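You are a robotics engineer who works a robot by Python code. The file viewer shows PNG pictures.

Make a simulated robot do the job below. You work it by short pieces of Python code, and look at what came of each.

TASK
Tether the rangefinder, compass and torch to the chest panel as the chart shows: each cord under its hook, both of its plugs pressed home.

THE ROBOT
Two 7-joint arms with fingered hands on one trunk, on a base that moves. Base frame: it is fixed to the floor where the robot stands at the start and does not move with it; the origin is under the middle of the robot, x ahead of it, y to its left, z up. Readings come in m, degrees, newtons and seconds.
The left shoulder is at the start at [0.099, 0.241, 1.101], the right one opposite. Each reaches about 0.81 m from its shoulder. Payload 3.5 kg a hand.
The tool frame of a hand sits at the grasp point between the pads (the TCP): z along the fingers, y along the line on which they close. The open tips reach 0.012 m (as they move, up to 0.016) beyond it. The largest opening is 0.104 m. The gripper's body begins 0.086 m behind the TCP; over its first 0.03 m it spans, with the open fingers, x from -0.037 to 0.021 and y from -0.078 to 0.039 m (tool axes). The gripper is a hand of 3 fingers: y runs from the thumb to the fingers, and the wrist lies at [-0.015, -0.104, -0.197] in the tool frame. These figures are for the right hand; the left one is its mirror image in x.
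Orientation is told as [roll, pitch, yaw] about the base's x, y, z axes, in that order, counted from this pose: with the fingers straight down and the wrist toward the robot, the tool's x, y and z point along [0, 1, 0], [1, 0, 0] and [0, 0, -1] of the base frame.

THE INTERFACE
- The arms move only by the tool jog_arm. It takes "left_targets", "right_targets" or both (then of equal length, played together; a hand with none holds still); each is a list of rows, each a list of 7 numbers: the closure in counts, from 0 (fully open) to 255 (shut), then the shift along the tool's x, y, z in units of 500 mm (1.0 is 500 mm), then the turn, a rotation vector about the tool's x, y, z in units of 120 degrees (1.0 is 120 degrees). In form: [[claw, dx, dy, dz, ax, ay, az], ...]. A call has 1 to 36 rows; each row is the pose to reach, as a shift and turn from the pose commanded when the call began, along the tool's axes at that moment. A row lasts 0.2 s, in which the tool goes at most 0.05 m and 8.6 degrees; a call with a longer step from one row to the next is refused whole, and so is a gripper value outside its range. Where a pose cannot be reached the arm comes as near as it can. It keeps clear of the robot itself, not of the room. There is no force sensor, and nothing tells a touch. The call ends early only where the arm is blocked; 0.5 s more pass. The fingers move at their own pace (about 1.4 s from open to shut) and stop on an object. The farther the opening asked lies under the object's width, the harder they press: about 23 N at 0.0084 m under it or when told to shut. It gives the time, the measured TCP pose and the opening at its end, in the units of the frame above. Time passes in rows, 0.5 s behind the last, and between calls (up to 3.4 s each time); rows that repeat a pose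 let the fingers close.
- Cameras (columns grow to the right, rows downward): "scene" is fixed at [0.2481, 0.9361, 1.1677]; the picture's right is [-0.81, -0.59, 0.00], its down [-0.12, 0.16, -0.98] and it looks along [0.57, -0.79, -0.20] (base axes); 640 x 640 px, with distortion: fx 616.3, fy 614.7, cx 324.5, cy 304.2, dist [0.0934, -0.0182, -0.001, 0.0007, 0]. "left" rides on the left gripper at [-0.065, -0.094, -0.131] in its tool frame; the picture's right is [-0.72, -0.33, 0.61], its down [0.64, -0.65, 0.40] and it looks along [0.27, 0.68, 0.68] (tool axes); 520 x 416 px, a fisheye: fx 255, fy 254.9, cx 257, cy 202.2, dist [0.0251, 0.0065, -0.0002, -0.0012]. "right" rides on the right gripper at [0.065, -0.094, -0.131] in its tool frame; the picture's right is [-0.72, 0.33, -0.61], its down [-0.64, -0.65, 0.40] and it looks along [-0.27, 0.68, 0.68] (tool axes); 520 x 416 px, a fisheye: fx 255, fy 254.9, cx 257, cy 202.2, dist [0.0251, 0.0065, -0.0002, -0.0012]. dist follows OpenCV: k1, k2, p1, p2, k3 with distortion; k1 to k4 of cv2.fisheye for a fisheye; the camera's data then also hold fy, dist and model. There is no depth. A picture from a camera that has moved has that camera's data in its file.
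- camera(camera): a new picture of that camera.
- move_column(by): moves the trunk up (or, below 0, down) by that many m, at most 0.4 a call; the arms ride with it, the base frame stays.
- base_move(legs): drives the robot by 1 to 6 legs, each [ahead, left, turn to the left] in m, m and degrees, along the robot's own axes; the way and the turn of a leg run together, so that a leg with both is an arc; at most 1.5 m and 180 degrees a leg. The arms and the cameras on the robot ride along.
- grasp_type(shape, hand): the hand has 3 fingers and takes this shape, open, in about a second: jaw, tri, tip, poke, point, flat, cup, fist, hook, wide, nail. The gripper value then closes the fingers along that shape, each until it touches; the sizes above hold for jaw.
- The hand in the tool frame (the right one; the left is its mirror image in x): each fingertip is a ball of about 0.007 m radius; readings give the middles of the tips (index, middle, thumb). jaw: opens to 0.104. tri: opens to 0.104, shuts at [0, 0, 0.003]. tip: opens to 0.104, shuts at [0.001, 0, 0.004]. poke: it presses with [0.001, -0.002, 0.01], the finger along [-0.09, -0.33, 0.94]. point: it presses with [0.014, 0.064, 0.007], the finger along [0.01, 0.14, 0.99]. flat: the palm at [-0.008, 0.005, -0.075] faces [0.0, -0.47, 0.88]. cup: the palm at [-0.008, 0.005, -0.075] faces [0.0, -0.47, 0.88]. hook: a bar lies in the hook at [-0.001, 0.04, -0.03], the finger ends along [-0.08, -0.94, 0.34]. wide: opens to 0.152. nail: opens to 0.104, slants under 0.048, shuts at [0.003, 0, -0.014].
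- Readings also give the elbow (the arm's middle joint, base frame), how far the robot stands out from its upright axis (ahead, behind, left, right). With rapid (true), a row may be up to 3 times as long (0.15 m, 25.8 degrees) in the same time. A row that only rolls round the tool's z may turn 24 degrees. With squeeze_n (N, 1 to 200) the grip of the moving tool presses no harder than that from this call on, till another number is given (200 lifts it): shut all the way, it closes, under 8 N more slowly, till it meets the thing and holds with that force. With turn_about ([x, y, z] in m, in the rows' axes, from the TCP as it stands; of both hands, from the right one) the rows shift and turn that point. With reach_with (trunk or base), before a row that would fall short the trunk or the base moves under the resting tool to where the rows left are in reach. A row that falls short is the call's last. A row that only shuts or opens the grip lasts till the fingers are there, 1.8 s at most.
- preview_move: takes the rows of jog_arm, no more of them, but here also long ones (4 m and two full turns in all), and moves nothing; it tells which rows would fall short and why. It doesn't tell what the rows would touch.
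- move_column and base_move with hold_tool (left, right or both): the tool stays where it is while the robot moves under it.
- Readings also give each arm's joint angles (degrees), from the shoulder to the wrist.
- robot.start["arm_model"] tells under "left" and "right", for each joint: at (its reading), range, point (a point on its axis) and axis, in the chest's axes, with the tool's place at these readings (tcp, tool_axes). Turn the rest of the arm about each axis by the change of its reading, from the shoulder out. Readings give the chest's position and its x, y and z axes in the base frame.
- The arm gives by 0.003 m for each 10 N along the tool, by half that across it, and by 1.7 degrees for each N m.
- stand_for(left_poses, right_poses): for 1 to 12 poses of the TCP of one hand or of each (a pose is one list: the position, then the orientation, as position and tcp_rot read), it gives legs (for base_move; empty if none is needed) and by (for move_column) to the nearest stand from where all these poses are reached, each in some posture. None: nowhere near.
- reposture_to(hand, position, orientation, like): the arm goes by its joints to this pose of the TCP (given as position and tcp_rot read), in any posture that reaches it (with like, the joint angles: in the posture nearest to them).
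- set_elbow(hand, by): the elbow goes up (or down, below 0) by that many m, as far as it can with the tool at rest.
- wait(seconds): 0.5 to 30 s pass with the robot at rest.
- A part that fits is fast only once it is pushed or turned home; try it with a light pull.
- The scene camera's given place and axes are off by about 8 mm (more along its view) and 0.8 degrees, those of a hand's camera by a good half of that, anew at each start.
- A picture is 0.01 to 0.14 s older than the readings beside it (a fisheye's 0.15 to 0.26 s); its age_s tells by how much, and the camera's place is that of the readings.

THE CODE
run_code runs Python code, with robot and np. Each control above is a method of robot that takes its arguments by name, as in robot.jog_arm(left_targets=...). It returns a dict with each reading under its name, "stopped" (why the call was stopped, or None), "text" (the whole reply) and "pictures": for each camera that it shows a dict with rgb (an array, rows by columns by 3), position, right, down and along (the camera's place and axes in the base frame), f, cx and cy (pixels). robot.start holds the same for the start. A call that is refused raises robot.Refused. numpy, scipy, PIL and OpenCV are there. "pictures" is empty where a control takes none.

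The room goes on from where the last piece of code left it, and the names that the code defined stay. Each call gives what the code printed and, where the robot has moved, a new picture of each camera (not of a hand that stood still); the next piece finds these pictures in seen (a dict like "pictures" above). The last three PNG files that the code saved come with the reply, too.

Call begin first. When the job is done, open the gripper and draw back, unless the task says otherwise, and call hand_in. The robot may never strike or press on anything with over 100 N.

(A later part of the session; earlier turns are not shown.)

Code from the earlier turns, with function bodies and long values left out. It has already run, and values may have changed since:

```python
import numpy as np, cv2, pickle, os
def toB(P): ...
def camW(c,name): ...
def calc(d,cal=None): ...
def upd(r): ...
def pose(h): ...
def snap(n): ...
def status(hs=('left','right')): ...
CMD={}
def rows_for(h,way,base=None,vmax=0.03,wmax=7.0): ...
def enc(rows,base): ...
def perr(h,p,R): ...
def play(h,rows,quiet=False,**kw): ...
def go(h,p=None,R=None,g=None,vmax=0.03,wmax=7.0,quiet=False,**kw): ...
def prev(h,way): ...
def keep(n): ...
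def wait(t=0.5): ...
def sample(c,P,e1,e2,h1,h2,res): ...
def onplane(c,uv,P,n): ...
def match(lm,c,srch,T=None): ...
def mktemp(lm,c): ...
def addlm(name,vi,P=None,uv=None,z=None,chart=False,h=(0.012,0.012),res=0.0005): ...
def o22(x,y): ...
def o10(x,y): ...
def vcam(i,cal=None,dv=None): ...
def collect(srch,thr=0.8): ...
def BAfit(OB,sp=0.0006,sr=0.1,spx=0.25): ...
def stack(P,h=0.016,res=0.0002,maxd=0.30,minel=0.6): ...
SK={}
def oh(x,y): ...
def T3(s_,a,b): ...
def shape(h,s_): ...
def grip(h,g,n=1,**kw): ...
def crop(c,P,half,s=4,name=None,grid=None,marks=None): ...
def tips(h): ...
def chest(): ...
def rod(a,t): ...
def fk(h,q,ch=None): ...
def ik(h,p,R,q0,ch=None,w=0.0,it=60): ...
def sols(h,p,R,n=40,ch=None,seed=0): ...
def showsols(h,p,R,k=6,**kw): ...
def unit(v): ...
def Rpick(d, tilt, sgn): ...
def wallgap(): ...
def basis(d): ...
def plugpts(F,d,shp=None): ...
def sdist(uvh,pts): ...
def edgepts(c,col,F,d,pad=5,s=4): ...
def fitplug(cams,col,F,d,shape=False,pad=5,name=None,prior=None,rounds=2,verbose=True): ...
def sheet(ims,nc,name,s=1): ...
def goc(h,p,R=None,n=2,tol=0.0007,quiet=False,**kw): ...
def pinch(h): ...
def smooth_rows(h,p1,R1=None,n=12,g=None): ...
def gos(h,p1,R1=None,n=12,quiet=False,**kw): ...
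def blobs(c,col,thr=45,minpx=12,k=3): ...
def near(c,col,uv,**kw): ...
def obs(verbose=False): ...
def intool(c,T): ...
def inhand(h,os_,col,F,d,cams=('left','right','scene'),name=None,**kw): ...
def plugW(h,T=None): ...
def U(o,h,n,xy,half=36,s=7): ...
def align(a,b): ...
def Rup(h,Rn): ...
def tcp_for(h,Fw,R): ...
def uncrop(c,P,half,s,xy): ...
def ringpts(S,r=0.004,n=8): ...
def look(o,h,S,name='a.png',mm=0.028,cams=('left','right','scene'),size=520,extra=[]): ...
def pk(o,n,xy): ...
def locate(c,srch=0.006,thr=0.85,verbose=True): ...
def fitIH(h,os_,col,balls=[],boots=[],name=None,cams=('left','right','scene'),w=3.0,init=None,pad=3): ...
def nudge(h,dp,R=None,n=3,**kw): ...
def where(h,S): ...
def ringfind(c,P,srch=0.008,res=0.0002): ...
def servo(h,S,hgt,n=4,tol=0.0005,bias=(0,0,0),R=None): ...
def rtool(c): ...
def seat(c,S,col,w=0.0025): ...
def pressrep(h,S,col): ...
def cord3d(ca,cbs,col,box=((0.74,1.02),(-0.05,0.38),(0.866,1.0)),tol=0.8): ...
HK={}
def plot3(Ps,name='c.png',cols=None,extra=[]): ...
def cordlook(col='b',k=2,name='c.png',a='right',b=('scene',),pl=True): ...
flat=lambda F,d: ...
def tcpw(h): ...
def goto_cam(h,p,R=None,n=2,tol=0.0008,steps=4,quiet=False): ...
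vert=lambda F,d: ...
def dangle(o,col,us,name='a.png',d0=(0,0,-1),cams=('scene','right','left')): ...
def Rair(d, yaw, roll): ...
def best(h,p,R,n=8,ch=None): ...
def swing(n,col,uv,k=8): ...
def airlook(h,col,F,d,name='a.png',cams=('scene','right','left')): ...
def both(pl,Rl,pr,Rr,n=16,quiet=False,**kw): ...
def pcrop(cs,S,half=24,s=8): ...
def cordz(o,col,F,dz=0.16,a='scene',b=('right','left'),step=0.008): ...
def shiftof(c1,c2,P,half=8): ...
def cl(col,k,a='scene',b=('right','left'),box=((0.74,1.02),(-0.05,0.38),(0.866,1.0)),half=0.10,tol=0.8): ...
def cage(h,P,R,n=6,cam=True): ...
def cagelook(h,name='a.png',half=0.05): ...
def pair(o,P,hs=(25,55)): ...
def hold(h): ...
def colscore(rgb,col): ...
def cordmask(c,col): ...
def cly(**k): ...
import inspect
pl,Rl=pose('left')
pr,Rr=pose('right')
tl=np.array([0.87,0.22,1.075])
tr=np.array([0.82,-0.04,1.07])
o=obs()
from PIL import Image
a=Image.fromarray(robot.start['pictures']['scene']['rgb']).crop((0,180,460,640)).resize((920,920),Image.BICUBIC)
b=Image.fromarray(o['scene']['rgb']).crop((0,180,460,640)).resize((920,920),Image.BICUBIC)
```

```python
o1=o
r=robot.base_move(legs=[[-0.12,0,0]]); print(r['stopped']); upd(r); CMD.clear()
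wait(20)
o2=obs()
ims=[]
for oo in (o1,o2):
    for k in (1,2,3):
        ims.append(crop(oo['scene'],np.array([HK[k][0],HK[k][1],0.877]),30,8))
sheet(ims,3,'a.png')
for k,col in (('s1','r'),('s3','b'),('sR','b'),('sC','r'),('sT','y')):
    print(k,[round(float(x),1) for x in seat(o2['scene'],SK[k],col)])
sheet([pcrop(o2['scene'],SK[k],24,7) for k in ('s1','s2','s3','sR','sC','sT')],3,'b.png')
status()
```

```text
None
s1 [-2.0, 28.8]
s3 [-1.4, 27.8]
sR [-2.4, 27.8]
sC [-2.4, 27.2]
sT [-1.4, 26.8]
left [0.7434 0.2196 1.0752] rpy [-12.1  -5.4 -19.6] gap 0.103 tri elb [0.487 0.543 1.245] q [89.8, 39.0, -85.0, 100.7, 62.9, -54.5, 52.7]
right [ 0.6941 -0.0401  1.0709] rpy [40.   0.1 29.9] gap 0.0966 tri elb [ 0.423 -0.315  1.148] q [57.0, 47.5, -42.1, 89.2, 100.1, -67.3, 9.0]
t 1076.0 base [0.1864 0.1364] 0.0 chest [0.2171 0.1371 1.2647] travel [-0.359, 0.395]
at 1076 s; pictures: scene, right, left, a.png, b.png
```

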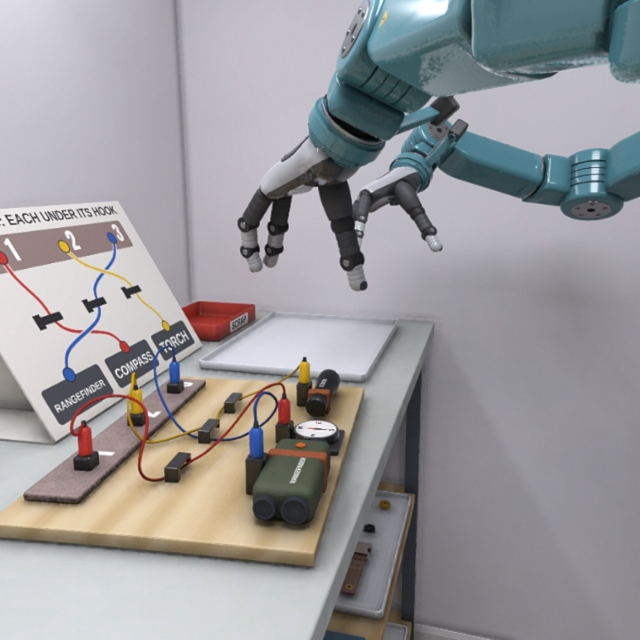

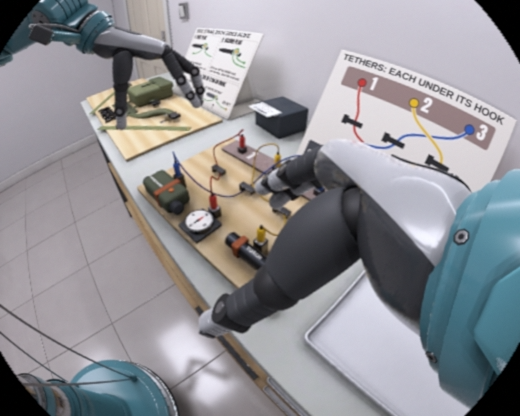

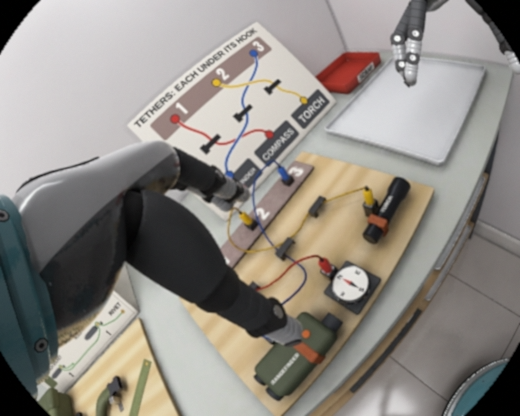

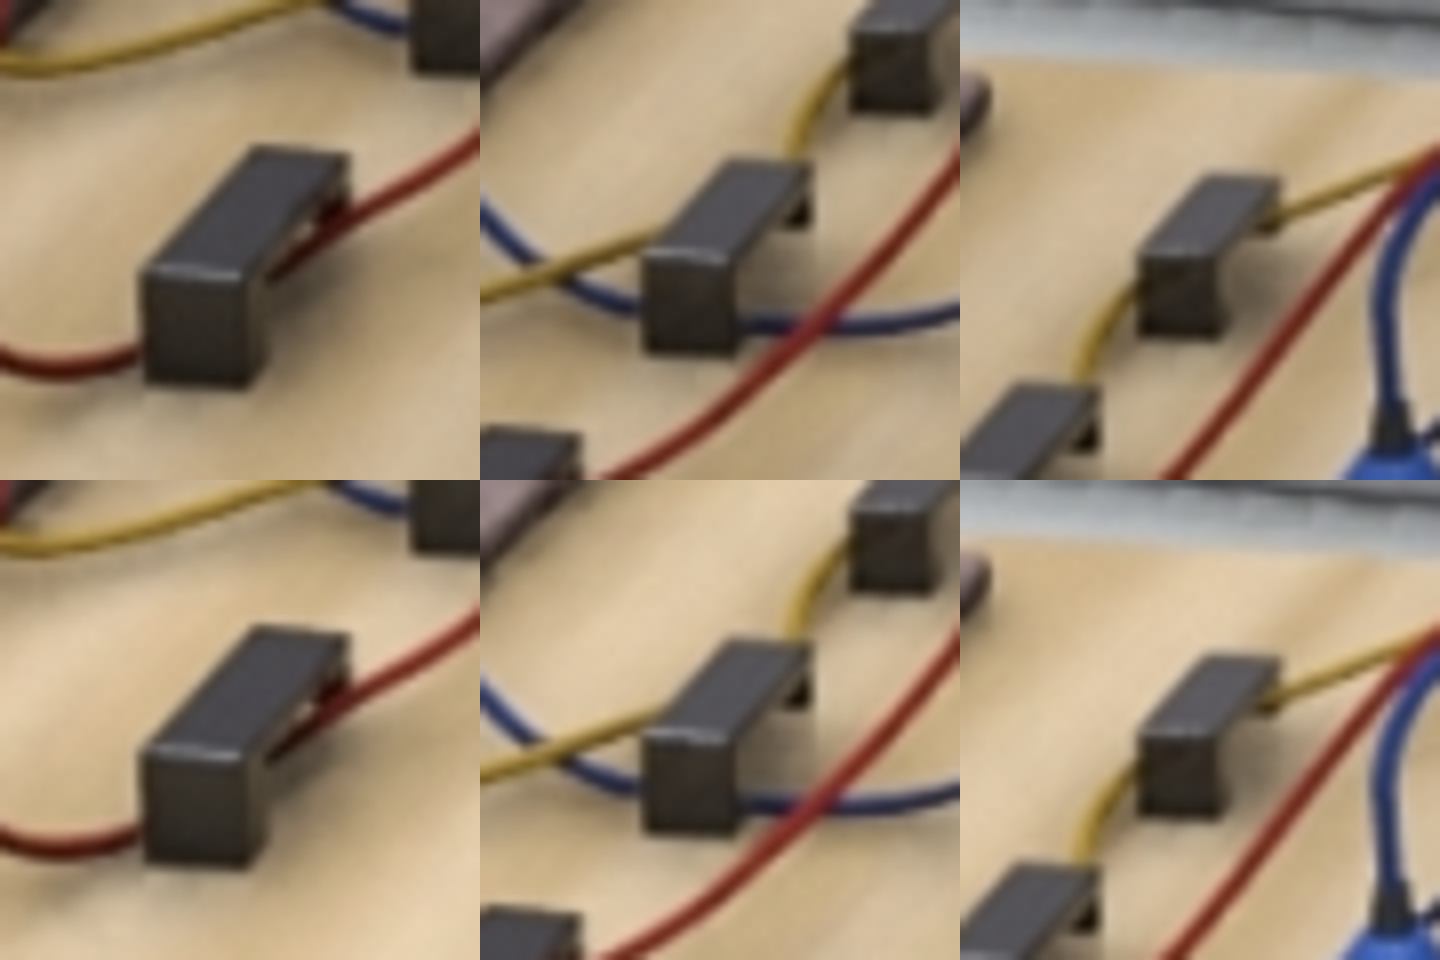

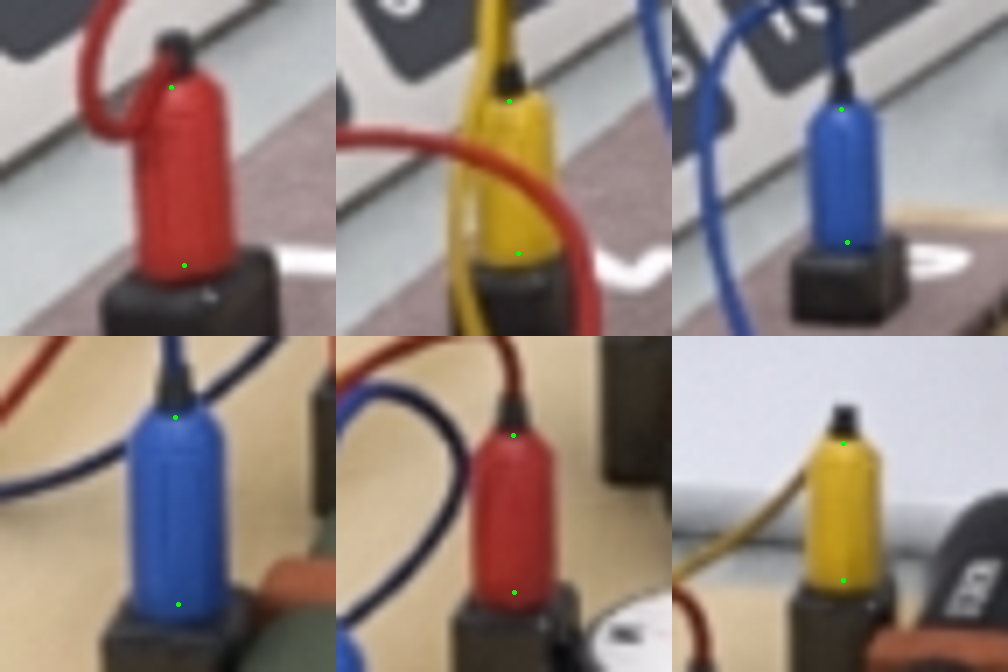

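Request:
hand_in()

```text
Handed in.
```

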